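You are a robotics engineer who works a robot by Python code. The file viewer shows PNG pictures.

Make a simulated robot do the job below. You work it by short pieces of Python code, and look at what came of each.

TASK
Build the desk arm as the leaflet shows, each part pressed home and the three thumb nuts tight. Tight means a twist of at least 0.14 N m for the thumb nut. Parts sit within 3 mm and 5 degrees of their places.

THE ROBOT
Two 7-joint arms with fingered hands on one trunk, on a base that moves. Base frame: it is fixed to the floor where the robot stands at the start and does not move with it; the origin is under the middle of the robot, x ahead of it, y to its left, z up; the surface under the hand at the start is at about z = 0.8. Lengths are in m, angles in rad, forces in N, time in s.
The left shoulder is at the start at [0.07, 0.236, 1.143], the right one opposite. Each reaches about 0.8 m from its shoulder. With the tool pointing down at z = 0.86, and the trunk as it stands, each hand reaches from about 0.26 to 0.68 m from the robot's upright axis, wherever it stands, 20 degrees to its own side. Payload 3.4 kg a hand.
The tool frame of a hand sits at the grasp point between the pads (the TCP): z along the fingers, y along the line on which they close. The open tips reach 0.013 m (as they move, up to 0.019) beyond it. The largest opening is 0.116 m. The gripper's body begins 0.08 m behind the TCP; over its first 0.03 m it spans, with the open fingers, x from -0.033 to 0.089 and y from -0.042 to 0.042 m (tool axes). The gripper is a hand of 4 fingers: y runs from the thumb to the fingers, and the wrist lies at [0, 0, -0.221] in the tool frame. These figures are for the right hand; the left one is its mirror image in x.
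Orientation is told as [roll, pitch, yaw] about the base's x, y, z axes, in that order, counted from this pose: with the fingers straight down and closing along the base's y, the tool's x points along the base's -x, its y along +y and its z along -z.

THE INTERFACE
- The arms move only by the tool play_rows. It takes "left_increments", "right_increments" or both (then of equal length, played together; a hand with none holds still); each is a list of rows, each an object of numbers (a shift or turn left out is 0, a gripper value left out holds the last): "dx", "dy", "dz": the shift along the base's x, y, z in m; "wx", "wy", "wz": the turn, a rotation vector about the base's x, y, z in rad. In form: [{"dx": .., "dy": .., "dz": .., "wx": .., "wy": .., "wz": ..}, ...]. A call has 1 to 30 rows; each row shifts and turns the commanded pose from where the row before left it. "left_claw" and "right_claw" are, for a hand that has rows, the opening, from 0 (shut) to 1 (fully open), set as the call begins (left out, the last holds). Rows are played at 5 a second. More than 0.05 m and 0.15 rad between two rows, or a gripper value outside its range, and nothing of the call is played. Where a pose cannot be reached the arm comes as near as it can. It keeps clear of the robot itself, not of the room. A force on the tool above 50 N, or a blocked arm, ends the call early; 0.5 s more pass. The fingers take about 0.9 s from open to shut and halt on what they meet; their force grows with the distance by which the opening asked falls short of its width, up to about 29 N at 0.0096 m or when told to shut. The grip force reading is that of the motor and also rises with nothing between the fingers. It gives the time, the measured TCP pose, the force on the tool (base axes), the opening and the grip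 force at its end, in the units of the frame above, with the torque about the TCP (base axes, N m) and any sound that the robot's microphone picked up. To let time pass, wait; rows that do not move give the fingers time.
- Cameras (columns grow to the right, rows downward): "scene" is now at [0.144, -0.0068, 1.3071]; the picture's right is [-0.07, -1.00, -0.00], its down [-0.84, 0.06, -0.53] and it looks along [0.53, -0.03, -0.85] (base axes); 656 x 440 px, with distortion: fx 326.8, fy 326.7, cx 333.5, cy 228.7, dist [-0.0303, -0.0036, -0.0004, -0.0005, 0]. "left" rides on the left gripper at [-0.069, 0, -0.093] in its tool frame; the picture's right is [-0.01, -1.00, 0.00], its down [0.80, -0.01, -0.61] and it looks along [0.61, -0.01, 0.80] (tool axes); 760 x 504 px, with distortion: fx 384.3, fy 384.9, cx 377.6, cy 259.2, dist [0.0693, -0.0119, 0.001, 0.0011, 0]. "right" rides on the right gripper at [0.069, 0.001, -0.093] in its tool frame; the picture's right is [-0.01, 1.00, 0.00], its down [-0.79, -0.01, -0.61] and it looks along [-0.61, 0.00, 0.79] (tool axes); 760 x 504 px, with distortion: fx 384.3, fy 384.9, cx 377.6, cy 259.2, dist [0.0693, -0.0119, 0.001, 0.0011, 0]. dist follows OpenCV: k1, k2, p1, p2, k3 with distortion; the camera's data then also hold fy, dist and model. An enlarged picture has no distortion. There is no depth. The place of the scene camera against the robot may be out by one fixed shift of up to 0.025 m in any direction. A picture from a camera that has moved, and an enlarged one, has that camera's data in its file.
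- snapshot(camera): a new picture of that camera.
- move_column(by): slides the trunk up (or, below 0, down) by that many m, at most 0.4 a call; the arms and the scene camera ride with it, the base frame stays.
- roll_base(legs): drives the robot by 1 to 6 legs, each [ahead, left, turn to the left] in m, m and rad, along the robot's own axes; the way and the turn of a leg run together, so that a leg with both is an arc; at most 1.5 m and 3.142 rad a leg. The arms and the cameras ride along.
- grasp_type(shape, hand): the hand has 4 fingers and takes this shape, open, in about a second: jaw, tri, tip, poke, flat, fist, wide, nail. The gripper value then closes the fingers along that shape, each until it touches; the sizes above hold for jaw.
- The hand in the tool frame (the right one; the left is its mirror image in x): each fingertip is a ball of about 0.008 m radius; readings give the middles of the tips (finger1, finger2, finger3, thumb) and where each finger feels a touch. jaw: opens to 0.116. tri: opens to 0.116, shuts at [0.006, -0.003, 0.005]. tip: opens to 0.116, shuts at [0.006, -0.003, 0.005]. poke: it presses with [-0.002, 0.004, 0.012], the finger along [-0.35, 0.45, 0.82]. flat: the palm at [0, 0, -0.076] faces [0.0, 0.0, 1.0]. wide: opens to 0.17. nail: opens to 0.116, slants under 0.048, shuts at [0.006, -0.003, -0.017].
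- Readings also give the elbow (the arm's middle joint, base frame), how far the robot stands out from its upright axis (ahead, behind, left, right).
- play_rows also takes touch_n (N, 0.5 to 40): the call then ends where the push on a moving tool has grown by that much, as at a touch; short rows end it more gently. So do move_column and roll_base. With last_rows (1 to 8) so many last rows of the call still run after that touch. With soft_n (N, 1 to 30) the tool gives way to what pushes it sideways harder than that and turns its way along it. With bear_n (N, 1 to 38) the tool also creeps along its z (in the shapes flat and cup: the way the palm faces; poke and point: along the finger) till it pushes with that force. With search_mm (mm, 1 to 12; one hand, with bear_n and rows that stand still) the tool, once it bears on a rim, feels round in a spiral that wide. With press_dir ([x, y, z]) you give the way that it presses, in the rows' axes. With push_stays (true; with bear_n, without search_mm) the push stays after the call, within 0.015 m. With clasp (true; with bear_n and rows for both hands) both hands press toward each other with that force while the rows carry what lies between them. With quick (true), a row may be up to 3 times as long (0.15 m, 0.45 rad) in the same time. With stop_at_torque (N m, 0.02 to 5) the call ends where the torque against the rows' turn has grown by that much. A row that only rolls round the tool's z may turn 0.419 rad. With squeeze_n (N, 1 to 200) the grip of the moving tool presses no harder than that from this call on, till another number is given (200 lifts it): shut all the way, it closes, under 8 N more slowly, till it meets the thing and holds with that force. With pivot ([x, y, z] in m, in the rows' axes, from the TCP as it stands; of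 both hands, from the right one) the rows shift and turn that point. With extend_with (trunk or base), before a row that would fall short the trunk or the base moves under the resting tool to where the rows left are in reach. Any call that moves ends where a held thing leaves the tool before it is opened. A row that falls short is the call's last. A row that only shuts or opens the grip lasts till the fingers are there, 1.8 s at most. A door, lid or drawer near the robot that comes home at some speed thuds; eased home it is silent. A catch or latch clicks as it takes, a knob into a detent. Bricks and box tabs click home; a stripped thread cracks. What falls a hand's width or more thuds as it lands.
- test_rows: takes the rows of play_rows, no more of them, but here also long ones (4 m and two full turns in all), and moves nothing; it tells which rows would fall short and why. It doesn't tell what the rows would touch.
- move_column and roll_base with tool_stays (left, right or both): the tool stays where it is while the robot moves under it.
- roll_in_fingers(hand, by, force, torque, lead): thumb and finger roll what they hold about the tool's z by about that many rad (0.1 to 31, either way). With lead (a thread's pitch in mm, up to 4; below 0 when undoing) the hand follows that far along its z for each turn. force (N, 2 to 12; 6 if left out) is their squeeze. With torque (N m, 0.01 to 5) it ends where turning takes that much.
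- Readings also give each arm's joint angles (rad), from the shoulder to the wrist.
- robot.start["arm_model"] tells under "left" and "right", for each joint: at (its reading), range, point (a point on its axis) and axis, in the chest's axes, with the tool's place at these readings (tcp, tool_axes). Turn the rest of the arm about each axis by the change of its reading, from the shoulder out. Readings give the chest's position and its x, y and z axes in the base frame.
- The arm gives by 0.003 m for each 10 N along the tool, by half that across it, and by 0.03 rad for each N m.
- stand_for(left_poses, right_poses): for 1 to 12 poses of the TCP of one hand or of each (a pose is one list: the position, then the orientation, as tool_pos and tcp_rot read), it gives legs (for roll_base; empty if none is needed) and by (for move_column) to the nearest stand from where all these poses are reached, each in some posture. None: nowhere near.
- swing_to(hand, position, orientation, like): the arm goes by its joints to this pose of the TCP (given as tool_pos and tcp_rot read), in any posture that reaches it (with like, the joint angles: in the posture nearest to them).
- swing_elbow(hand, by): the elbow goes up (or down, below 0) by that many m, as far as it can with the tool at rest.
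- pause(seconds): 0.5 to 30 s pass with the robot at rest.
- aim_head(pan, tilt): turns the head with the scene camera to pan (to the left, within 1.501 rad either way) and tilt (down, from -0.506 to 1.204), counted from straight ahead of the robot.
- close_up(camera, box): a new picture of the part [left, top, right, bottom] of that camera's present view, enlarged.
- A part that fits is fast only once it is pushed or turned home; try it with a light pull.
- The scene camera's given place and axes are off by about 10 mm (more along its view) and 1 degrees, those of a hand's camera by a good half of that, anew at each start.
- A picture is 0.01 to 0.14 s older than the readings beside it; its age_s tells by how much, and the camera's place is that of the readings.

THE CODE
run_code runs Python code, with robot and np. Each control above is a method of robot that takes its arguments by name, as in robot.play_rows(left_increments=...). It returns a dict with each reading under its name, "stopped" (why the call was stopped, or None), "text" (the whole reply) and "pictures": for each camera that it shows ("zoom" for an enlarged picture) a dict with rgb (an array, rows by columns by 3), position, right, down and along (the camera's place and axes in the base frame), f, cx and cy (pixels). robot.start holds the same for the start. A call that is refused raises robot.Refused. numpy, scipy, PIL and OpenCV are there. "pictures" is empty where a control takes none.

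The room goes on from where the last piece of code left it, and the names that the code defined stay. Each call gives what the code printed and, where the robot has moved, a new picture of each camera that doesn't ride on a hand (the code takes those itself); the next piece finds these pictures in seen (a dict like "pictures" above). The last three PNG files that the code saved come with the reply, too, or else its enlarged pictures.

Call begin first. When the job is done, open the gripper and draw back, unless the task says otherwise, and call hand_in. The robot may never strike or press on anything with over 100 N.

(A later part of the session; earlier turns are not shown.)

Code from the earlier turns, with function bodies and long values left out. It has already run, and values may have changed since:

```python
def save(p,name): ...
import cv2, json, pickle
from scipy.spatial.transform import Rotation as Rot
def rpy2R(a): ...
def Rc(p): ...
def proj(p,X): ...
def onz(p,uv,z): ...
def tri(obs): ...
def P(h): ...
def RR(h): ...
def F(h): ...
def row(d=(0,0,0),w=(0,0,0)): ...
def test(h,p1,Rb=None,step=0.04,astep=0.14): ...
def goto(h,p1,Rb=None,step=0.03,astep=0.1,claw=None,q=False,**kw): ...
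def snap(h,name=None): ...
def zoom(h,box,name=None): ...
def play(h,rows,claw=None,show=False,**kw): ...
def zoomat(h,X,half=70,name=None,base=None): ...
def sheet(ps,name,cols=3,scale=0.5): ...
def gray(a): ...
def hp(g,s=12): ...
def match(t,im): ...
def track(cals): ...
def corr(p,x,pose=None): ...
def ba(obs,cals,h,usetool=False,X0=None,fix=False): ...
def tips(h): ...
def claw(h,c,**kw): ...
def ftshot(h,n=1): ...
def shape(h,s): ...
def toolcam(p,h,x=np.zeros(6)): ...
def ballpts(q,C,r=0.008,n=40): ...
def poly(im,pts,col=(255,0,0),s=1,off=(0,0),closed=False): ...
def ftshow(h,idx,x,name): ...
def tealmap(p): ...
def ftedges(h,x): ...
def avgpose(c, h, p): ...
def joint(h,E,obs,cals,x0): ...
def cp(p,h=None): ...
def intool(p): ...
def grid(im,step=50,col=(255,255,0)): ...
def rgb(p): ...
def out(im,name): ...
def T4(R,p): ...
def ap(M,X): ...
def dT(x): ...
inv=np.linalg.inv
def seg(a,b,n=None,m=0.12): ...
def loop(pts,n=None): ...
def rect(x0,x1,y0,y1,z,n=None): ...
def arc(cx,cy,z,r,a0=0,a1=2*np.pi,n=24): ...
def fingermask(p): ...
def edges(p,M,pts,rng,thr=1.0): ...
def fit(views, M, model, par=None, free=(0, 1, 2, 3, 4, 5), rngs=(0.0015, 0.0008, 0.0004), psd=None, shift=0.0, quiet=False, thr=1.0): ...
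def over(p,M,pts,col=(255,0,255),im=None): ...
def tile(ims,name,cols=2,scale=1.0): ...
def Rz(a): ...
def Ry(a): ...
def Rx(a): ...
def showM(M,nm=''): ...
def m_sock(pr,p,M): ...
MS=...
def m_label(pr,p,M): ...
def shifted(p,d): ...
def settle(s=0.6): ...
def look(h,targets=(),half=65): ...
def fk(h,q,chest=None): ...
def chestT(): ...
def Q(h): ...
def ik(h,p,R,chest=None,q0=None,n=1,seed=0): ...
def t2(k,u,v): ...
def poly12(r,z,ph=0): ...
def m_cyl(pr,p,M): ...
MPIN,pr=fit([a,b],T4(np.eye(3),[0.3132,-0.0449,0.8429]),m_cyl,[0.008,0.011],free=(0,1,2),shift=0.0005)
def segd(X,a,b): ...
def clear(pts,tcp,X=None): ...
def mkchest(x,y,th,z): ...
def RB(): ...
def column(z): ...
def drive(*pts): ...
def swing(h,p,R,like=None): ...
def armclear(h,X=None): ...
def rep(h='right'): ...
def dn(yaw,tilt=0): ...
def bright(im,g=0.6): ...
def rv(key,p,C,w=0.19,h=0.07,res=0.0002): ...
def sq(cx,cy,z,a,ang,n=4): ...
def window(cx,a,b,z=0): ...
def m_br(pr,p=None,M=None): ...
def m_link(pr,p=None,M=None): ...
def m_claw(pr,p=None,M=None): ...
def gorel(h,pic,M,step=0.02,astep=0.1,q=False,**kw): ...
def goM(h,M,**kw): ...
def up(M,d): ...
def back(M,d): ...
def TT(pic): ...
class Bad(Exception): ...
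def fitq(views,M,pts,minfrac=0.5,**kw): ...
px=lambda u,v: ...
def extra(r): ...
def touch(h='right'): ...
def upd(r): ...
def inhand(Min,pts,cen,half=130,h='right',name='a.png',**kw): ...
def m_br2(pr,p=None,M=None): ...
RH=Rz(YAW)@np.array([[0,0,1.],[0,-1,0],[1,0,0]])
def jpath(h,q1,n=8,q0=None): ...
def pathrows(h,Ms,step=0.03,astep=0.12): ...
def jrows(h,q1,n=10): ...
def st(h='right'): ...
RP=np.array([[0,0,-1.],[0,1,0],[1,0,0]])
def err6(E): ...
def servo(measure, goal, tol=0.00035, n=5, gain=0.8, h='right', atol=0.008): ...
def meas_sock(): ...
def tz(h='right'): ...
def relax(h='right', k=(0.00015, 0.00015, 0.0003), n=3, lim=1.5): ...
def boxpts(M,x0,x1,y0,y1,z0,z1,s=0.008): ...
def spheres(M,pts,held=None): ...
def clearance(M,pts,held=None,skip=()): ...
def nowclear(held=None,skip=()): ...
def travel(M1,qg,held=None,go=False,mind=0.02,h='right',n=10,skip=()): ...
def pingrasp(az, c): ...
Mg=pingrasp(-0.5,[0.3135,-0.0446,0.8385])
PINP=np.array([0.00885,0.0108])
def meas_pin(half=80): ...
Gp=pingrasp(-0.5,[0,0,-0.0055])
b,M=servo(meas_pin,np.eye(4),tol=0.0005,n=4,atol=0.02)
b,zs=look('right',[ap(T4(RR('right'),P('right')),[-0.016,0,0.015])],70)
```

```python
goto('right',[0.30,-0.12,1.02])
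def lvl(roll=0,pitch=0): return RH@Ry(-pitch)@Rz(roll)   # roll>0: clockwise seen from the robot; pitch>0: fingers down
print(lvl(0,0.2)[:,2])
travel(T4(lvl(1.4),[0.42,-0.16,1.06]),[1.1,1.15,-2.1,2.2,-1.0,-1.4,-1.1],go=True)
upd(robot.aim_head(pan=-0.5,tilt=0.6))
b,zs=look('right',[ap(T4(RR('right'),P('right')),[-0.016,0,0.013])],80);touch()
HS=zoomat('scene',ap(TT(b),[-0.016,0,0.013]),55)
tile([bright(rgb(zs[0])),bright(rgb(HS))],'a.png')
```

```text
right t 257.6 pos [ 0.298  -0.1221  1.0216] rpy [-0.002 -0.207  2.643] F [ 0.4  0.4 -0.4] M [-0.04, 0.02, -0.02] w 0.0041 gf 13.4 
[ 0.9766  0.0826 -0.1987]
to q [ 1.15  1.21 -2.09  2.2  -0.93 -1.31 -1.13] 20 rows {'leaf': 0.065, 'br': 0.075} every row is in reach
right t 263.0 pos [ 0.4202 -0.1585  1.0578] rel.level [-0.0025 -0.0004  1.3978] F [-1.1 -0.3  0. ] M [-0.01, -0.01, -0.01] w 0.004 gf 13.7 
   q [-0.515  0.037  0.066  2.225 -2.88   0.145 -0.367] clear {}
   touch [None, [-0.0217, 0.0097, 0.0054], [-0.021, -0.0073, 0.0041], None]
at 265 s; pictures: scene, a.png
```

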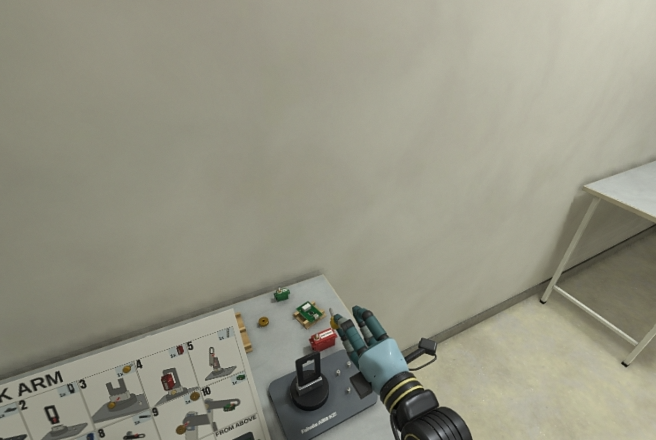

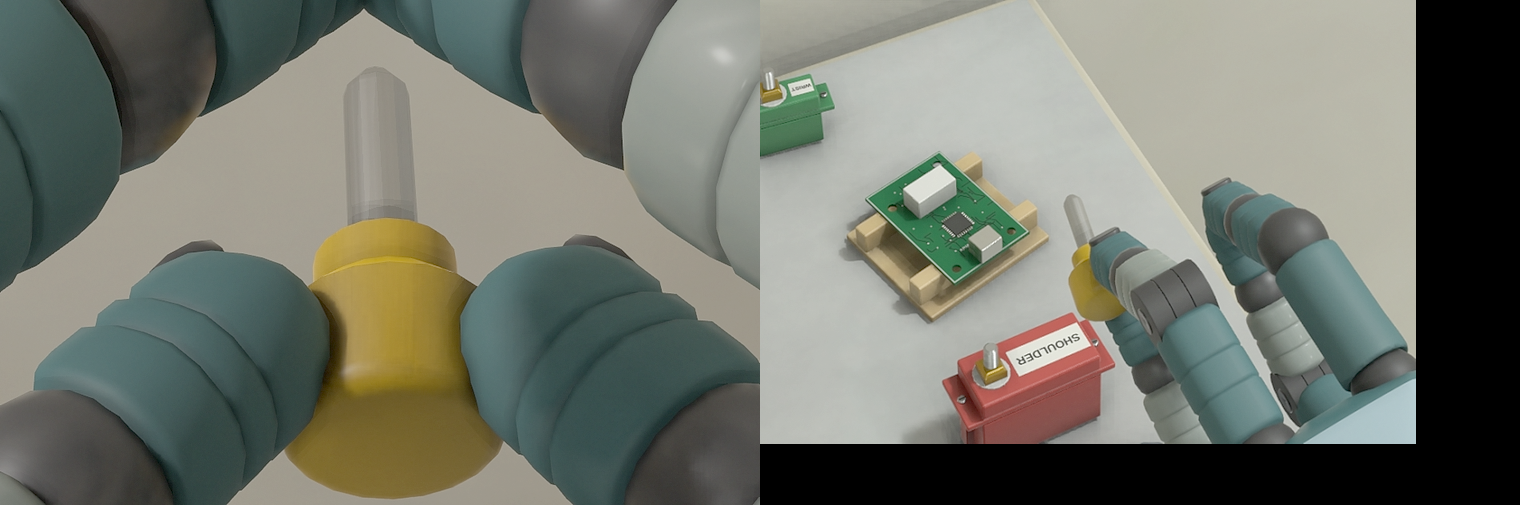

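```python
play('right',[row()],0.0,squeeze_n=4);st();touch();print(tips('right'))
p1=intool(zoom('right',[300,190,480,340]))
settle(1.0);st();touch()
p2=intool(zoom('right',[300,190,480,340]))
tile([bright(rgb(p1)),bright(rgb(p2))],'a.png')
```

```text
right t 265.6 pos [ 0.4206 -0.1593  1.0589] rel.level [-0.0033  0.0017  1.3978] F [-0.1  0.5 -0.7] M [0.01, -0.03, 0.01] w 0.0034 gf 4.9 
   touch [None, [-0.0213, 0.0088, 0.0053], [-0.0208, -0.0072, 0.0052], None]
[[ 0.0187  0.0039  0.0038]
 [-0.0192  0.0141  0.0042]
 [-0.019  -0.0129  0.0044]
 [ 0.0185 -0.009   0.0044]]
right t 266.6 pos [ 0.4206 -0.1593  1.0589] rel.level [-0.0033  0.0017  1.3978] F [-0.3  0.7 -0.6] M [0.01, 0.04, -0.04] w 0.0048 gf 3.8 
   touch [None, [-0.0212, 0.0093, 0.0055], [-0.0212, -0.0079, 0.0048], None]
at 267 s; pictures: scene, a.png
```

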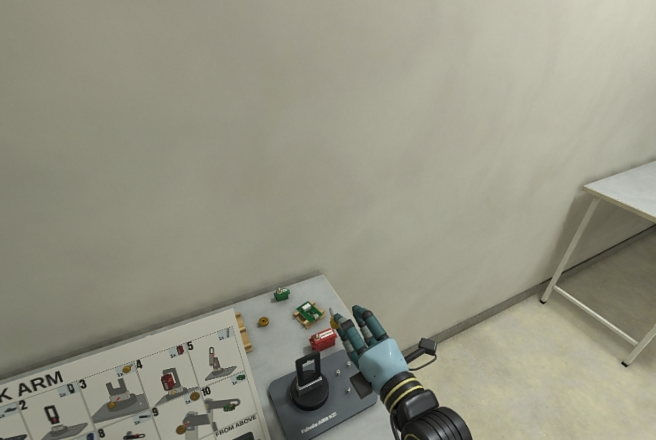

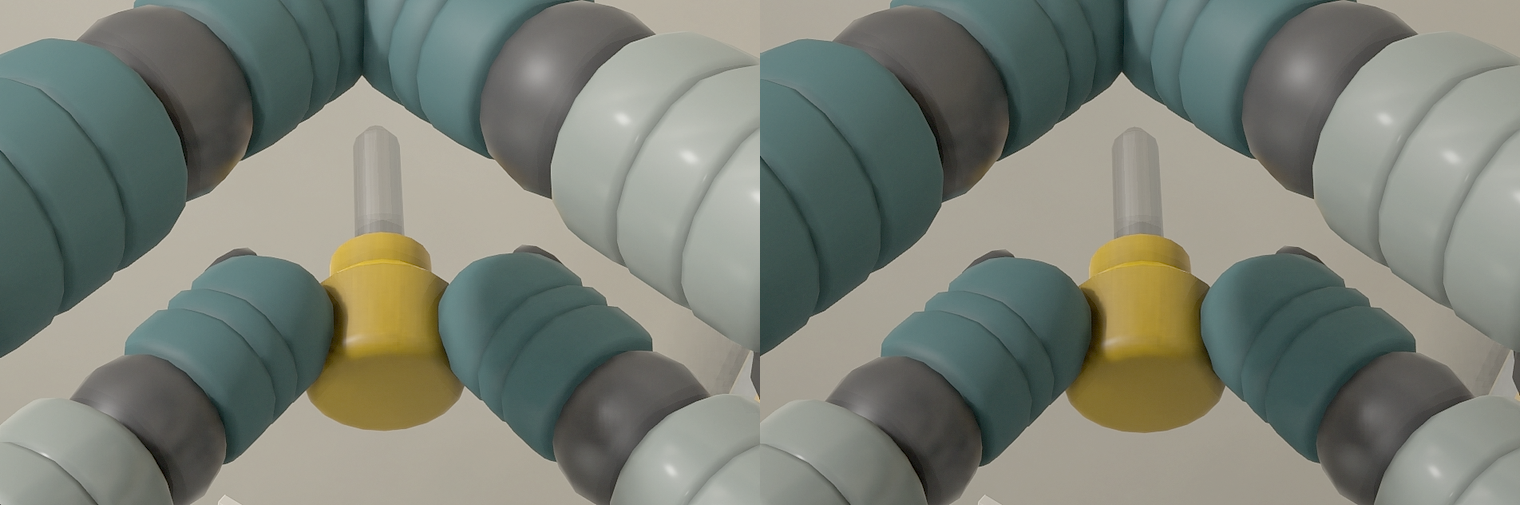

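```python
b=cp(snap('right'));HS=zoomat('scene',ap(TT(b),[-0.022,0,0.015]),40)
def toframe(p,M):
    q={k:v for k,v in p.items() if not k.startswith('_')};Mi=inv(M);q['position']=ap(Mi,p['position']);q['right'],q['down'],q['along']=(Mi[:3,:3]@Rc(p)).T;return q
HT=toframe(HS,TT(b))
out(grid(cv2.resize(bright(rgb(HS)),None,fx=1.5,fy=1.5,interpolation=cv2.INTER_CUBIC)),'a.png')
print(proj(HT,tips('right'))*1.5)
```

```text
[[779.9705 265.8026]
 [562.8789 432.8728]
 [534.9177 317.7359]
 [766.3603 208.3504]]
at 267 s; pictures: a.png
```

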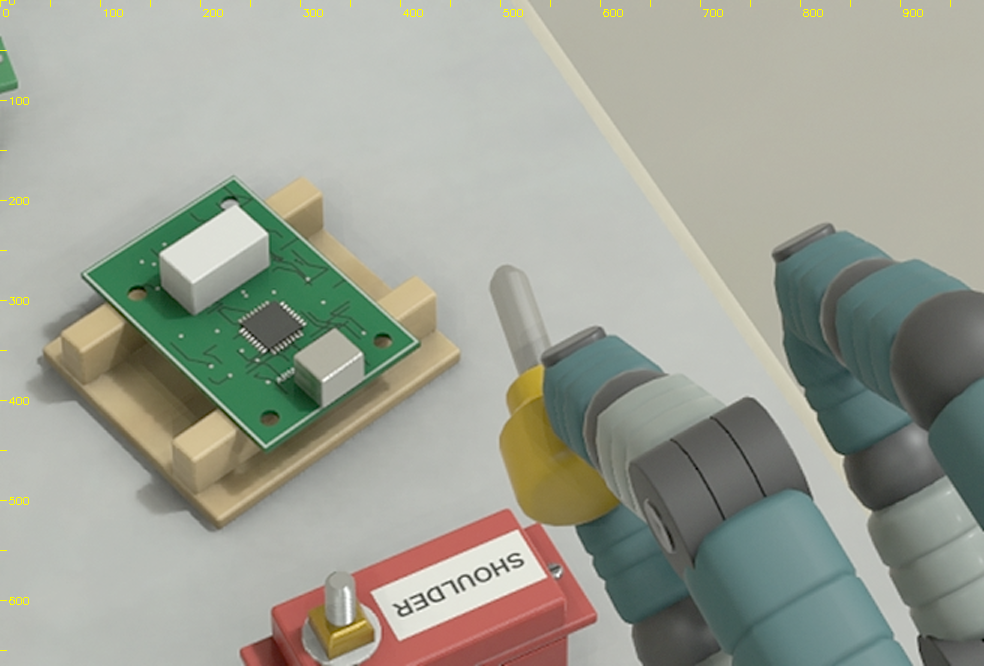

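```python
dep=(np.array([-0.02,0,0.005])-HT['position'])@HT['along']
HT2=shifted(HT,(HT['right']*54+HT['down']*63)/1.5*dep/HT['f'])
A,e=tri([(p2,(376,133)),(HT2,(504/1.5,273/1.5))]);B,e2=tri([(p2,(385,386)),(HT2,(564/1.5,484/1.5))]);print(A,e,B,e2,np.linalg.norm(A-B))
def axisM(o,z):
    z=np.array(z)/np.linalg.norm(z);y=np.cross(z,[1,0,0]);y/=np.linalg.norm(y);return T4(np.array([np.cross(y,z),y,z]).T,o)
def sil(r,z0,z1,a0,n=5): return np.vstack([seg((r*np.cos(a0+s),r*np.sin(a0+s),z0),(r*np.cos(a0+s),r*np.sin(a0+s),z1),n) for s in(1.55,-1.55)])
def m_pin(pr,p,M):
    rc,zc,rs,zt=pr;r=0.00885;v=ap(inv(M),p['position']);a0=np.arctan2(v[1],v[0])
    o=[arc(0,0,-0.001,r,a0+np.pi/2+0.2,a0+1.5*np.pi-0.2,14),arc(0,0,-zc,rc,a0-1.2,a0+1.2,10),sil(rs,-zc-0.006,-zt+0.004,a0,10),arc(0,0,-zt,0.0017,a0-0.7,a0+0.7,3)]
    if p['cam']=='right': o+=[arc(0,0,-0.0108,r,a0-0.7,a0+0.7,6)]
    else: o+=[sil(r,-0.002,-0.010,a0,5)]
    return np.vstack(o)
M,PPIN=fit([p2,HT2],axisM(B,B-A),m_pin,[0.0065,0.018,0.0031,np.linalg.norm(A-B)],free=(0,1,2,3,4),shift=0.0004,rngs=(0.0012,0.0006,0.0003),thr=0.5)
Ms=fit.Ms;print(Ms[0][:3,3],-M[:3,2],'pitch deg',np.degrees(np.arctan2(-M[0,2],-M[2,2])),'tip',ap(Ms[0],[0,0,-PPIN[3]]))
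tile([bright(over(p,Mi,m_pin(PPIN,p,M))) for p,Mi in zip([p2,HT2],Ms)],'a.png')
INH=Ms[0].copy()
```

```text
[-0.0166  0.0008  0.0385] [0.0007 0.0007] [-0.0265  0.0012  0.0023] [0.0009 0.0009] 0.037535970861931355
fit n 104 of 110 med mm 0.026 d [0.0017 0.0004 0.0005 0.002  0.0454] par mm [ 5.7839 17.7328  2.9343 37.2554]
[-0.0246  0.0007  0.0001] [ 0.2201 -0.015   0.9754] pitch deg 12.715637898663134 tip [-0.0164  0.0002  0.0365]
at 267 s; pictures: a.png
```

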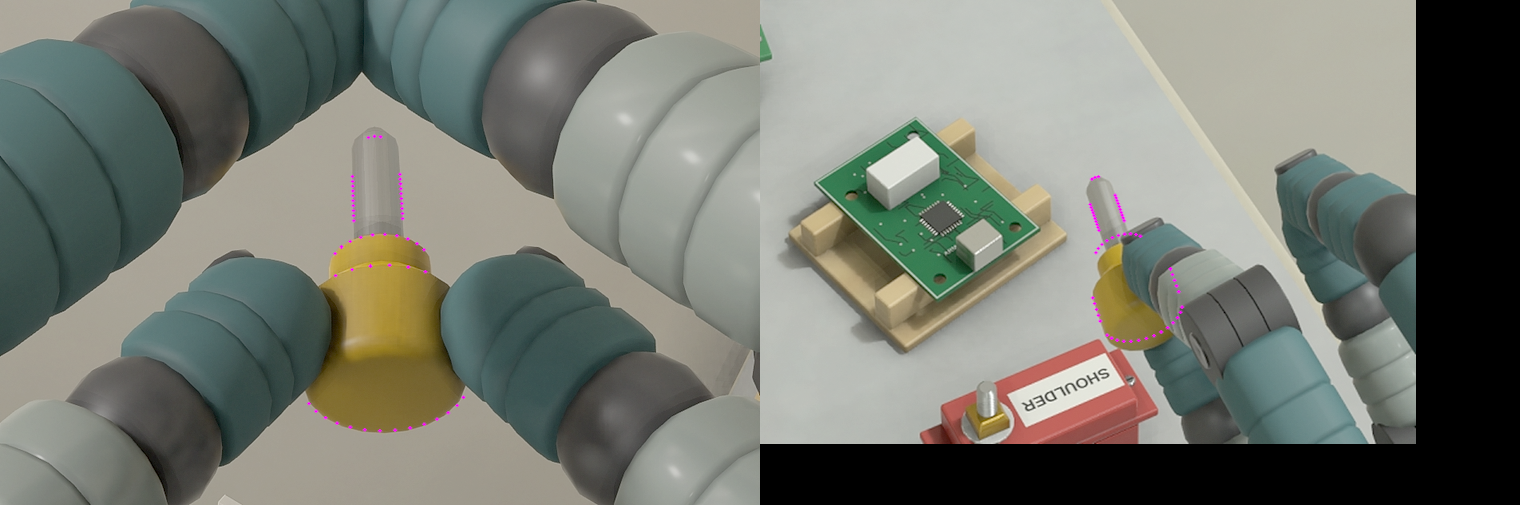

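```python
HT3=shifted(HT2,(HT['right']*1+HT['down']*7)*dep/HT['f'])
M,PPIN=fit([p2,HT3],INH,m_pin,[0.0058,0.0177,0.003,0.0388],free=(0,1,2,3,4),shift=0.0004,rngs=(0.0008,0.0005,0.0003),thr=0.5)
Ms=fit.Ms;print(Ms[0][:3,3],Ms[1][:3,3],-M[:3,2],'pitch deg',np.degrees(np.arctan2(-M[0,2],-M[2,2])),'tip',ap(Ms[0],[0,0,-PPIN[3]]))
ims=[bright(over(p,Mi,m_pin(PPIN,p,M))) for p,Mi in zip([p2,HT3],Ms)]
tile([ims[0],cv2.resize(ims[1][150:400,250:500],None,fx=2,fy=2,interpolation=cv2.INTER_CUBIC)],'a.png')
INH=Ms[0].copy()
```

```text
fit n 101 of 110 med mm 0.021 d [-0.0007  0.0001 -0.0003 -0.0005  0.0025] par mm [ 5.7744 17.9189  2.9408 39.5518]
[-0.0251  0.0007  0.0006] [-0.0253  0.0004  0.0005] [ 0.2176 -0.0145  0.9759] pitch deg 12.571988582188478 tip [-0.0165  0.0001  0.0392]
at 267 s; pictures: a.png
```

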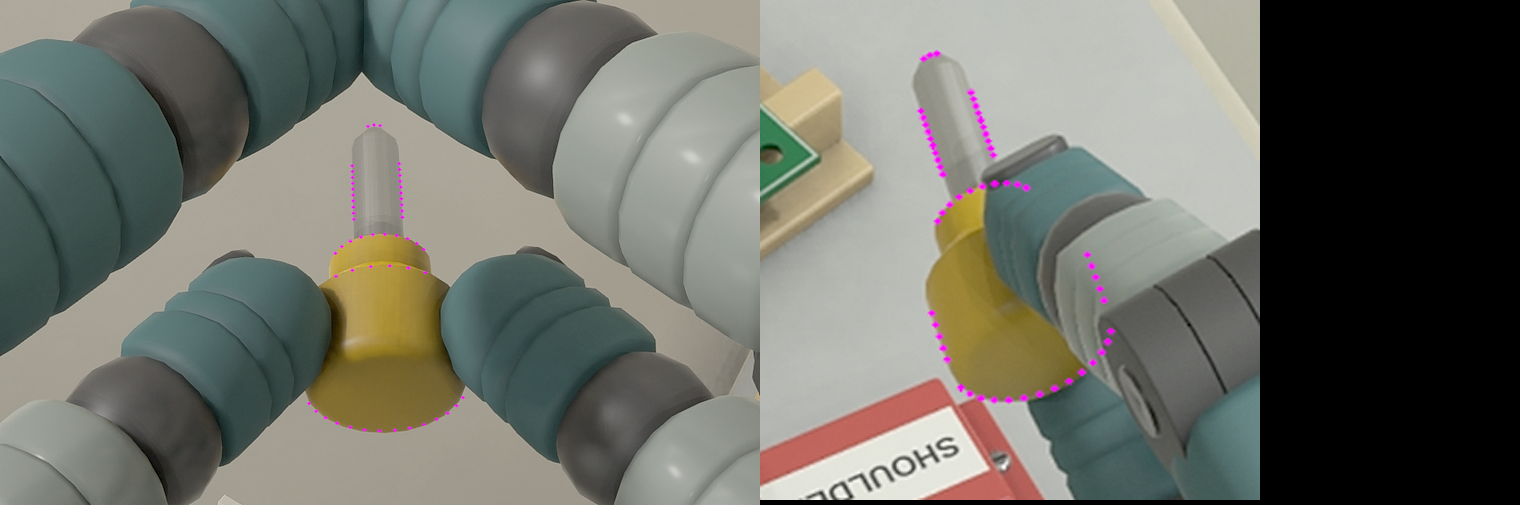

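```python
r=upd(robot.swing_elbow(hand='right',by=0.12));print(extra(r));st();rep();touch()
PINinS=T4(RP,[-0.0261,0,-0.0114])
Mt=MS@PINinS@T4(np.eye(3),[0,0,0.035])@inv(INH);showM(Mt);print(Mt[:3,2])
print(test('right',Mt[:3,3]+[0,0,0.1],Mt[:3,:3])['text'][:300])
```

```text
right hand out of reach, approached as far as the arm can: row 1
right t 267.1 pos [ 0.4206 -0.1593  1.0589] rel.level [-0.0033  0.0017  1.3978] F [ 0.4  0.8 -0.6] M [-0.03, -0.02, 0.0] w 0.0048 gf 4.3 
   q [-0.513  0.033  0.065  2.225 -2.88   0.145 -0.37 ] elbow [-0.1074, -0.1906, 1.0465] clear [0.561 0.328 0.189]
   touch [None, [-0.0216, 0.009, 0.0053], [-0.0216, -0.0078, 0.0053], None]
 [ 0.3987 -0.0943  0.8662] euler [ 3.1285 -1.3514  0.0826]
[ 0.9737  0.0676 -0.2176]
right hand would fall short: row 9, 10, 11 (row 9: the arm would meet the robot's body; short by 0.004 m and 0.052 rad; another posture of the arm reaches the last pose; with extend_with the robot looks for a place from which the rows are in reach)
right fingertips at the last pose, as now bent (bas
at 267 s; pictures: scene
```

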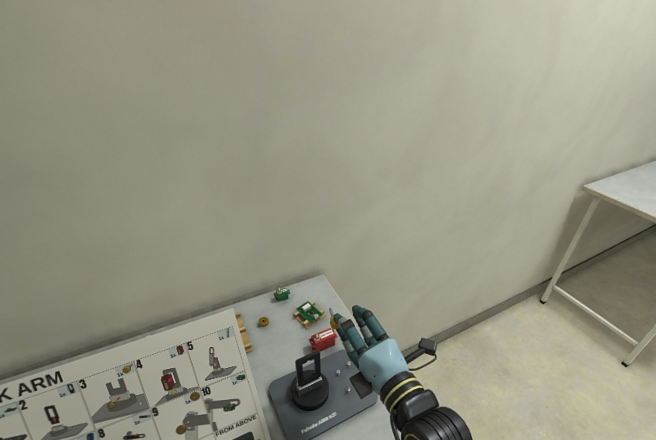

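```python
qa=Q('right').copy();qa[4]=-2.75;qa[5]=-0.55;qa[6]=-0.45
jpath('right',qa,3)
qb=ik('right',np.array([0.39,-0.16,1.0]),Mt[:3,:3],q0=np.array([0.9,1.0,-1.9,2.0,-1.0,-1.3,-2.5]))[0][0];print(qb)
jpath('right',qb,8,qa)
```

```text
0.00 [ 0.418 -0.158  1.059] z [1.   0.08 0.  ] x [ 0.08 -0.98  0.17] wrist [ 0.2  -0.18  1.06] elbow [-0.11 -0.19  1.04]
   0.33 [ 0.413 -0.17   1.109] z [0.97 0.03 0.23] x [-0.   -0.99  0.15] wrist [ 0.2  -0.18  1.06] elbow [-0.11 -0.19  1.04]
   0.67 [ 0.396 -0.185  1.155] z [ 0.9  -0.04  0.43] x [-0.09 -0.99  0.1 ] wrist [ 0.2  -0.18  1.06] elbow [-0.11 -0.19  1.04]
   1.00 [ 0.37  -0.205  1.194] z [ 0.78 -0.13  0.61] x [-0.18 -0.98  0.03] wrist [ 0.2  -0.18  1.06] elbow [-0.11 -0.19  1.04]
[ 0.9355  1.2583 -1.9203  2.248  -0.8013 -1.2221 -2.6436]
   0.00 [ 0.37  -0.205  1.194] z [ 0.78 -0.13  0.61] x [-0.18 -0.98  0.03] wrist [ 0.2  -0.18  1.06] elbow [-0.11 -0.19  1.04]
   0.12 [ 0.377 -0.134  1.253] z [ 0.68 -0.06  0.73] x [-0.06 -1.   -0.02] wrist [ 0.22 -0.12  1.09] elbow [-0.06 -0.22  1.03]
   0.25 [ 0.371 -0.071  1.285] z [0.64 0.02 0.77] x [ 0.04 -1.   -0.01] wrist [ 0.23 -0.07  1.11] elbow [-0.01 -0.25  1.03]
   0.38 [ 0.363 -0.017  1.287] z [0.65 0.13 0.75] x [ 0.11 -0.99  0.08] wrist [ 0.22 -0.05  1.12] elbow [ 0.04 -0.28  1.05]
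   0.50 [0.36  0.022 1.258] z [0.7  0.26 0.66] x [ 0.13 -0.96  0.25] wrist [ 0.2  -0.04  1.11] elbow [ 0.08 -0.31  1.07]
   0.62 [0.366 0.036 1.204] z [0.78 0.38 0.5 ] x [ 0.11 -0.86  0.49] wrist [ 0.19 -0.05  1.09] elbow [ 0.11 -0.34  1.11]
   0.75 [0.38  0.012 1.133] z [0.87 0.41 0.27] x [ 0.08 -0.66  0.75] wrist [ 0.19 -0.08  1.07] elbow [ 0.12 -0.37  1.15]
   0.88 [ 0.393 -0.056  1.061] z [0.95 0.31 0.01] x [ 0.1  -0.34  0.94] wrist [ 0.18 -0.12  1.06] elbow [ 0.12 -0.39  1.19]
   1.00 [ 0.39 -0.16  1.  ] z [ 0.97  0.07 -0.22] x [0.22 0.02 0.98] wrist [ 0.17 -0.17  1.05] elbow [ 0.1  -0.41  1.22]
at 267 s; pictures: none, as the robot has not moved
```

```python
def jgo(q1,n=6,step=0.025,astep=0.07):
    q0=Q('right');rows=pathrows('right',[fk('right',q0+(q1-q0)*t)[0] for t in np.linspace(0,1,n+1)[1:]],step,astep)
    t=robot.test_rows(right_increments=rows[:30])['text']
    if not t.startswith('every'): print(t[:300]);raise Bad('reach')
    for i in range(0,len(rows),30): play('right',rows[i:i+30])
    st();rep();touch()
qa[1]=0.2;qa[4]=-2.8
jgo(qa)
qc=Q('right').copy();d=-1.5-qc[4];qc[4]+=d;qc[6]-=d;qc[5]=-0.6;print(qc)
if Q('right')[5]<-0.2: jgo(qc)
```

```text
right t 270.1 pos [ 0.3721 -0.1809  1.2052] rel.level [0.4293 0.5913 1.2298] F [-0.2  0.3 -1.1] M [0.0, 0.0, 0.02] w 0.0049 gf 4.2 
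   q [-0.527  0.4   -0.012  2.236 -2.457 -0.641 -0.733] elbow [-0.091, -0.2868, 1.0622] clear [0.588 0.339 0.279]
   touch [None, [-0.0218, 0.0089, 0.005], [-0.0212, -0.0062, 0.0036], None]
[-0.527  0.4   -0.012  2.236 -1.5   -0.6   -1.69 ]
right t 273.1 pos [ 0.4089 -0.249   1.1131] rel.level [-0.1441  0.4067  1.2223] F [ 0.4 -0.3 -0.1] M [0.0, -0.03, 0.01] w 0.0049 gf 4.2 
   q [-0.485 -0.148  0.202  2.236 -2.313 -0.11  -1.169] elbow [-0.1016, -0.1452, 1.0421] clear [0.543 0.341 0.287]
   touch [None, [-0.0216, 0.0084, 0.0044], [-0.0208, -0.007, 0.0047], None]
at 273 s; pictures: scene
```

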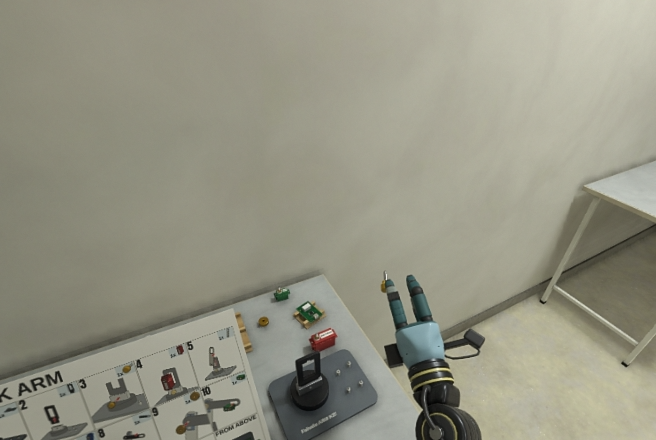

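```python
goto('right',[0.3721,-0.1809,1.2052],RH@Rot.from_rotvec([0.4293,0.5913,1.2298]).as_matrix(),step=0.02,astep=0.07);rep()
if Q('right')[1]>0.2:
    r=upd(robot.swing_elbow(hand='right',by=0.12));print(extra(r));st();rep();touch()
```

```text
right t 275.5 pos [ 0.3714 -0.1804  1.2056] rel.level [0.4266 0.5948 1.2291] F [-0.5  0.1  0.3] M [-0.01, 0.01, 0.05] w 0.0048 gf 4.2 
   q [-0.529  0.428 -0.026  2.239 -2.412 -0.658 -0.777] elbow [-0.0896, -0.2915, 1.0654] clear [0.589 0.339 0.28 ]

right t 277.3 pos [ 0.3714 -0.1803  1.2049] rel.level [0.4299 0.5998 1.2348] F [ 0.3 -0.4 -0.1] M [-0.02, 0.01, 0.0] w 0.0046 gf 4.2 
   q [-0.105  1.215 -0.7    2.238 -1.696 -1.344 -1.182] elbow [0.033, -0.4223, 1.1818] clear [0.588 0.338 0.279]
   touch [None, [-0.0222, 0.0083, 0.0052], [-0.0205, -0.0072, 0.0047], None]
at 277 s; pictures: scene
```

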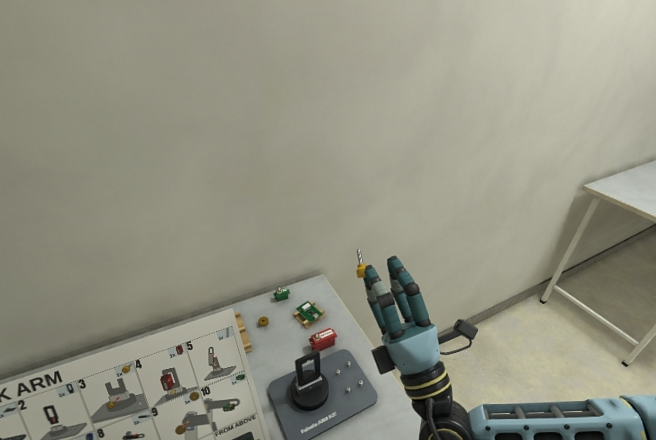

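```python
goto('right',[0.40,-0.13,1.08],lvl(0.6,0.0),step=0.02,astep=0.07);rep()
goto('right',[0.39,-0.10,0.98],Mt[:3,:3],step=0.02,astep=0.07);rep();touch()
def pin_inhand():
    global INH
    p=intool(zoom('right',[300,190,480,340]))
    M=fitq([p],INH,lambda a,p,M:m_pin(PPIN,p,M),free=(0,1,2,3,4),psd=[0.001,0.001,0.001,0.02,0.02,1],rngs=(0.001,0.0005,0.0003),thr=0.5)
    print('   pin',M[:3,3],'pitch',np.degrees(np.arctan2(-M[0,2],-M[2,2])),'tip',ap(M,[0,0,-PPIN[3]]));INH=M
    return bright(over(p,M,m_pin(PPIN,p,M)))
out(pin_inhand(),'a.png');nowclear()
```

```text
> heard: thud, thud, thud, thud
right t 280.5 pos [ 0.4004 -0.131   1.0818] rel.level [ 0.0019 -0.0029  0.5958] F [ 0.   0.2 -0.5] M [0.0, -0.01, 0.02] w 0.0 gf 3.6 
   q [-0.059  1.122 -0.775  2.349 -1.016 -1.045 -2.344] elbow [0.035, -0.4069, 1.1582] clear [0.586 0.339 0.179]
right t 283.0 pos [ 0.3901 -0.0993  0.9794] rel.level [-0.0207 -0.2188  0.0027] F [-0.5  0.1  0.3] M [0.04, -0.03, 0.0] w 0.0 gf 4.2 
   q [ 0.058  0.942 -1.007  2.168 -0.923 -1.079 -3.012] elbow [0.0458, -0.377, 1.115] clear [0.569 0.302 0.126]
   touch None
fit n 19 of 53 med mm 0.049 d [-0.0035 -0.0001 -0.0021 -0.0011 -0.0468] par mm []
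   good 12 of 41
Traceback (most recent call last):
  File "code69", line 10, in <module>
    out(pin_inhand(),'a.png');nowclear()
        ~~~~~~~~~~^^
  File "code69", line 7, in pin_inhand
    M=fitq([p],INH,lambda a,p,M:m_pin(PPIN,p,M),free=(0,1,2,3,4),psd=[0.001,0.001,0.001,0.02,0.02,1],rngs=(0.001,0.0005,0.0003),thr=0.5)
  File "code40", line 14, in fitq
    out(bright(over(views[0],M2,model(None,views[0],M2))),'bad.png');raise Bad('poor fit')
                                                                     ^^^^^^^^^^^^^^^^^^^^^
Bad: poor fit
at 283 s; pictures: scene, bad.png
```

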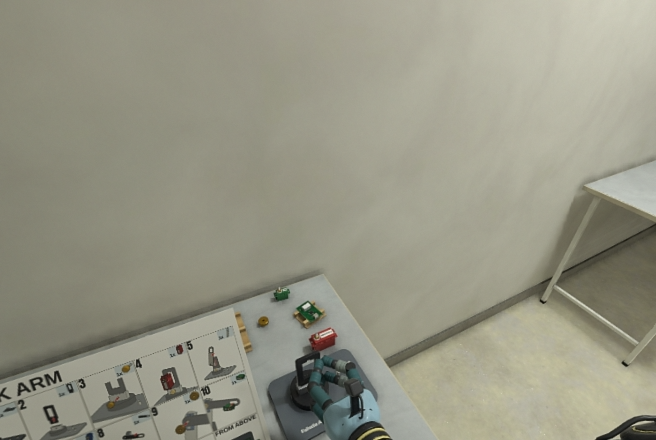

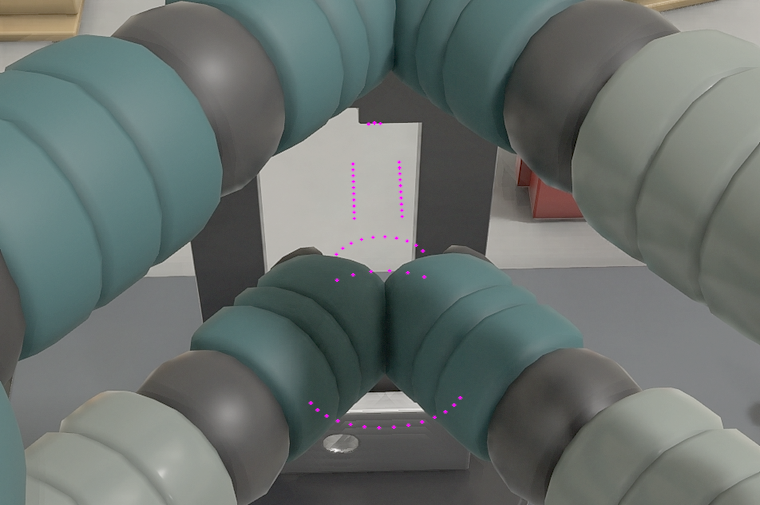

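```python
goto('right',[0.40,-0.33,1.10],lvl(0.4,0.0),claw=0.5);rep()
upd(robot.aim_head(pan=-0.25,tilt=0.95))
s=snap('scene');zoom('scene',[230,130,530,340],'a.png');
```

```text
right t 286.1 pos [ 0.3992 -0.3304  1.0981] rel.level [-0.003   0.0003  0.3978] F [0.5 0.1 0.1] M [0.02, 0.0, 0.01] w 0.0584 gf 0.1 
   q [-0.07   1.902 -0.942  2.19  -1.201 -1.138 -1.55 ] elbow [0.0483, -0.434, 1.3603] clear [0.588 0.473 0.363]
at 287 s; pictures: scene, a.png
```

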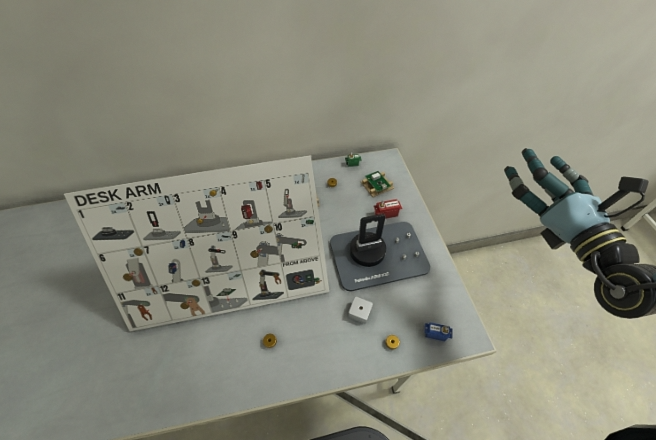

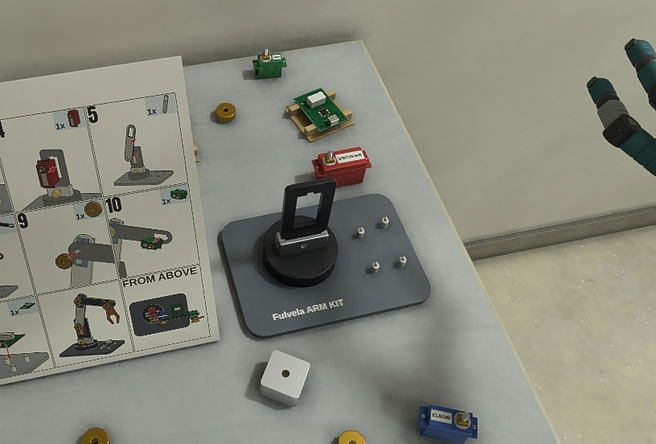

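```python
ims=[]
for pan,tilt in[(0,1.2),(-0.9,1.1),(0.8,1.1)]:
    upd(robot.aim_head(pan=pan,tilt=tilt));ims.append(snap('scene'))
ims.append(look('right')[0]);ims.append(snap('left'))
sheet(ims[:4],'a.png',2,1.0);save(ims[4],'b.png');SR=ims
```

```text
at 293 s; pictures: scene, a.png, b.png
```

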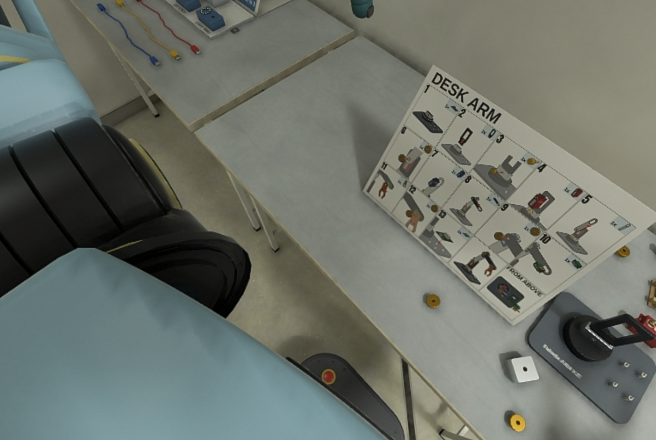

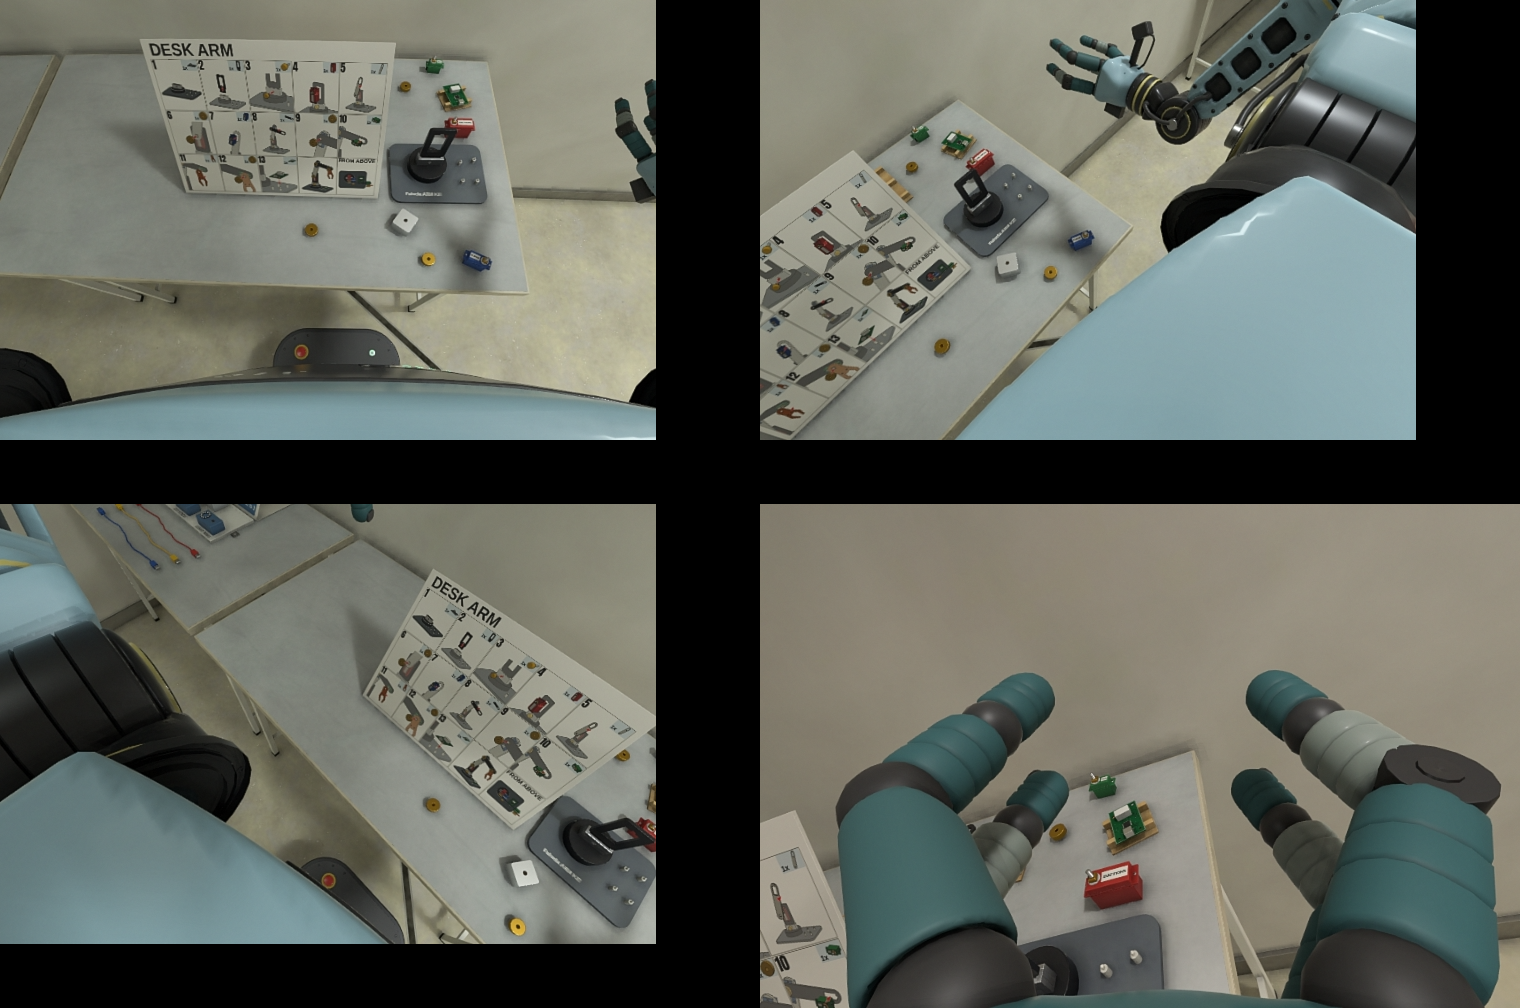

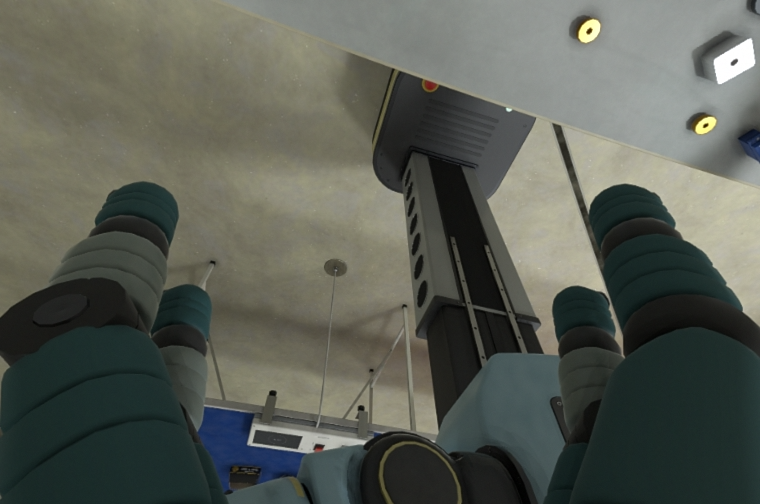

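```python
upd(robot.aim_head(pan=-0.25,tilt=0.9))
def viapath(Ms,go=True,step=0.04,astep=0.12,**kw):
    rows=pathrows('right',Ms,step,astep);t=robot.test_rows(right_increments=rows[:30])['text']
    if not t.startswith('every'): print(t[:400]);raise Bad('reach')
    if go:
        for i in range(0,len(rows),30):
            r=play('right',rows[i:i+30],**kw)
            if r['stopped']: st();raise Bad('stopped')
        st();nowclear()
claw('right',1)
viapath([T4(lvl(1.57),[0.42,-0.3,1.10]),T4(Rx(0.25)@rpy2R([0,0,np.pi/2+0.08]),[0.48,-0.2,1.03])])
b=look('right')[0];save(b,'a.png')
```

```text
right t 300.9 pos [ 0.4793 -0.1998  1.0308] rpy [-0.018 -0.247  1.655] F [-0.7  0.3 -0.1] M [0.02, 0.01, 0.02] w 0.1158 gf 0.0 
   q [-0.962  2.564  0.284  1.368 -0.408  0.904 -0.035] clear {}
at 302 s; pictures: scene, a.png
```

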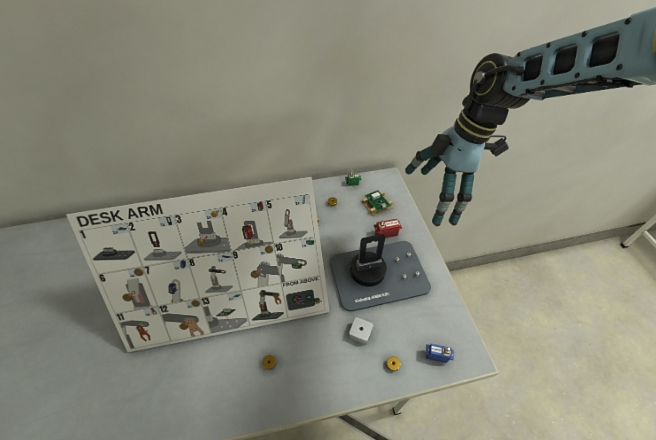

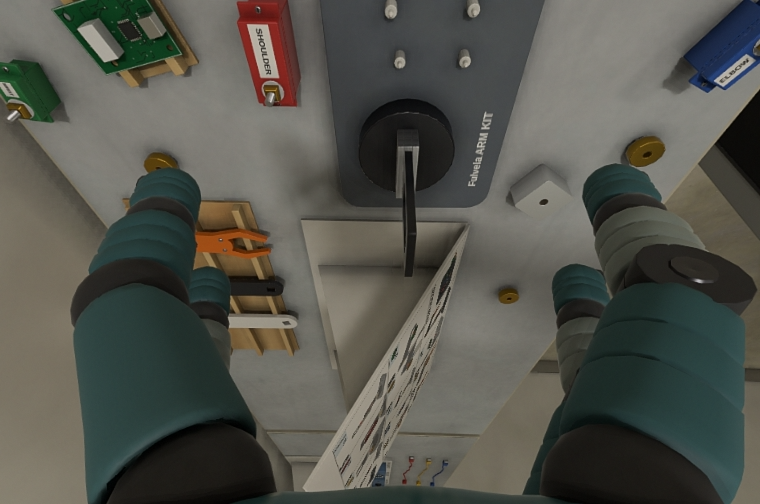

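```python
viapath([T4(Rx(0.1)@rpy2R([0,0,np.pi/2+0.08]),[0.33,-0.5,1.05])])
b0=look('right')[0]
viapath([T4(Rx(0.2)@rpy2R([0,0,np.pi/2+0.08]),[0.26,-0.52,0.85]),T4(Rx(0.25)@rpy2R([0,0,np.pi/2+0.08]),[0.2,-0.48,0.66])])
b=look('right')[0];save(b,'b.png');save(b0,'a.png')
```

```text
right t 304.1 pos [ 0.3301 -0.4989  1.0526] rpy [-0.007 -0.105  1.649] F [-0.2  0.2 -0.1] M [0.02, -0.04, 0.01] w 0.1158 gf 0.1 
   q [-0.169  2.012 -0.431  1.405 -0.862  1.134 -0.415] clear {}
right hand would fall short: row 12 (row 12: the arm is stretched; short by 0.021 m and 0.0 rad; the last pose is in reach with the trunk moved by -0.1 m; with extend_with the robot looks for a place from which the rows are in reach)
right fingertips at the last pose, as now bent (base frame): [[0.137, -0.502, 0.647], [0.134, -0.466, 0.656], [0.265, -0.455, 0.659], [0.268, -0.492, 0.65]]
Traceback (most recent call last):
  File "code73", line 4, in <module>
    viapath([T4(Rx(0.2)@rpy2R([0,0,np.pi/2+0.08]),[0.26,-0.52,0.85]),T4(Rx(0.25)@rpy2R([0,0,np.pi/2+0.08]),[0.2,-0.48,0.66])])
    ~~~~~~~^^^^^^^^^^^^^^^^^^^^^^^^^^^^^^^^^^^^^^^^^^^^^^^^^^^^^^^^^^^^^^^^^^^^^^^^^^^^^^^^^^^^^^^^^^^^^^^^^^^^^^^^^^^^^^^^^^^
  File "code72", line 5, in viapath
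    if not t.startswith('every'): print(t[:400]);raise Bad('reach')
                                                 ^^^^^^^^^^^^^^^^^^
Bad: reach
at 305 s; pictures: scene
```

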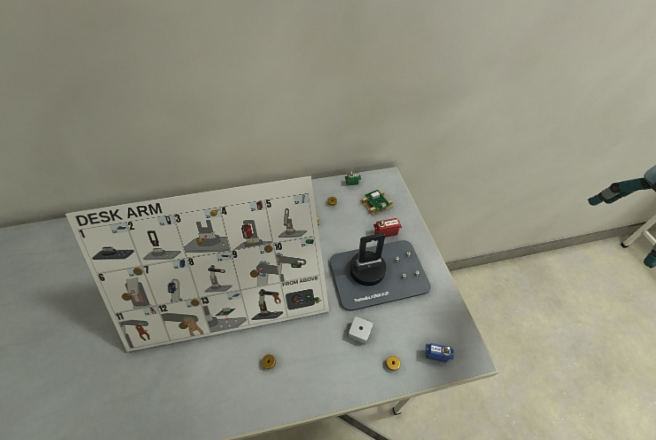

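```python
st('left');column(1.12);st()
viapath([T4(Rx(0.1)@rpy2R([0,0,np.pi/2+0.08]),[0.28,-0.52,0.62])])
b=look('right')[0];save(b,'b.png');save(b0,'a.png')
```

```text
left t 304.7 pos [0.203  0.4047 1.3118] rpy [0.008 0.04  0.365] F [ 1.  -0.6 -0.3] M [0.01, 0.04, -0.02] w 0.116 gf 0.1 
column [-0.0862, 0.0557, 1.1218] None 
right t 307.4 pos [ 0.3303 -0.5008  0.8785] rpy [-0.007 -0.104  1.649] F [-0.3 -0.3  0.2] M [0.0, 0.04, 0.0] w 0.1158 gf 0.0 
right t 310.2 pos [ 0.2823 -0.5205  0.6184] rpy [-0.007 -0.104  1.649] F [ 0.8  0.5 -0.5] M [0.02, 0.0, 0.01] w 0.1158 gf 0.0 
   q [ 0.017  1.124 -0.351  0.93  -1.662  1.098 -0.548] clear {}
at 311 s; pictures: scene, b.png, a.png
```

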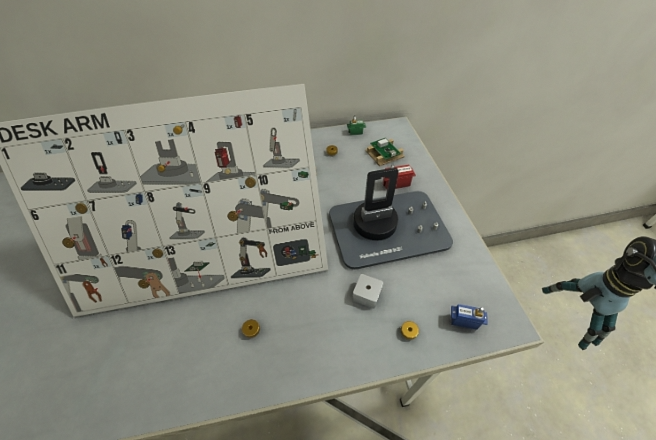

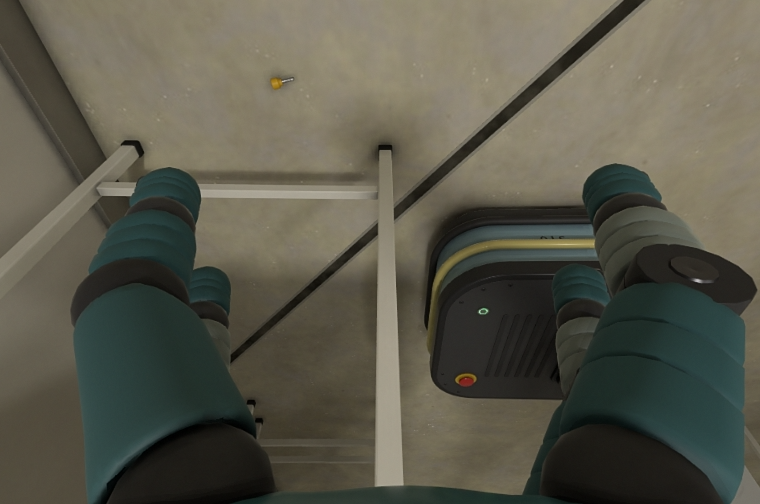

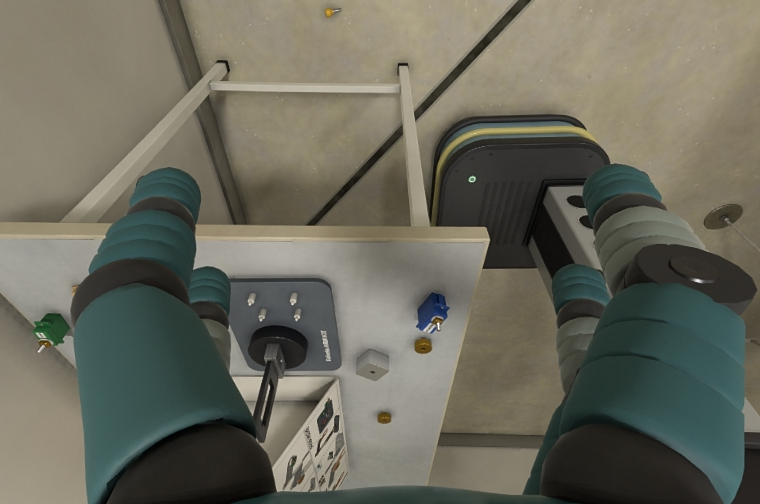

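```python
z=cp(zoom('right',[245,55,325,108],'a.png'))
print(onz(b,(277,83),0.009),onz(b,(294,78),0.003),tri([(b,(277,83)),(b0,(328,12))]))
print('legs',onz(b,(385,147),0),onz(b,(135,145),0),'wall',onz(b,(75,90),0))
PF=onz(b,(277,83),0.009)
for stand in[(0.1,-0.62,0.6),(0.12,-0.66,0.7),(0.1,-0.55,0.4)]:
    for cz in(0.5,0.56):
        S=ik('right',PF,rpy2R([0,0,np.pi]),mkchest(*stand,cz),q0=np.array([1.2,0.5,-1.8,1.2,-1.4,1.2,-1.0]))
        print(stand,cz,[(s[0].round(2),s[1][3].round(2)) for s in S])
```

```text
[ 0.4561 -0.3546  0.009 ] [ 0.4272 -0.3631  0.003 ] (array([ 0.4585, -0.3539,  0.004 ]), array([0.0016, 0.0016]))
legs [ 0.2593 -0.2469  0.    ] [ 0.7465 -0.2111  0.    ] wall [ 0.8104 -0.3074  0.    ]
(0.1, -0.62, 0.6) 0.5 [(array([ 1.13,  0.02, -1.88,  1.07, -1.84,  1.1 ,  0.21]), array([ 0.48, -0.62,  0.38]))]
(0.1, -0.62, 0.6) 0.56 [(array([ 0.98, -0.11, -1.91,  0.74, -1.82,  0.98,  0.06]), array([ 0.44, -0.6 ,  0.4 ]))]
(0.12, -0.66, 0.7) 0.5 [(array([ 1.12,  0.  , -1.87,  1.01, -1.82,  1.1 ,  0.26]), array([ 0.5 , -0.62,  0.38]))]
(0.12, -0.66, 0.7) 0.56 [(array([ 0.98, -0.15, -1.9 ,  0.64, -1.79,  0.98,  0.09]), array([ 0.45, -0.61,  0.4 ]))]
(0.1, -0.55, 0.4) 0.5 [(array([ 1.11,  0.01, -1.89,  1.19, -1.92,  1.12,  0.17]), array([ 0.47, -0.62,  0.37]))]
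(0.1, -0.55, 0.4) 0.56 [(array([ 0.99, -0.1 , -1.96,  0.91, -1.89,  0.99,  0.05]), array([ 0.44, -0.6 ,  0.4 ]))]
at 311 s; pictures: a.png
```

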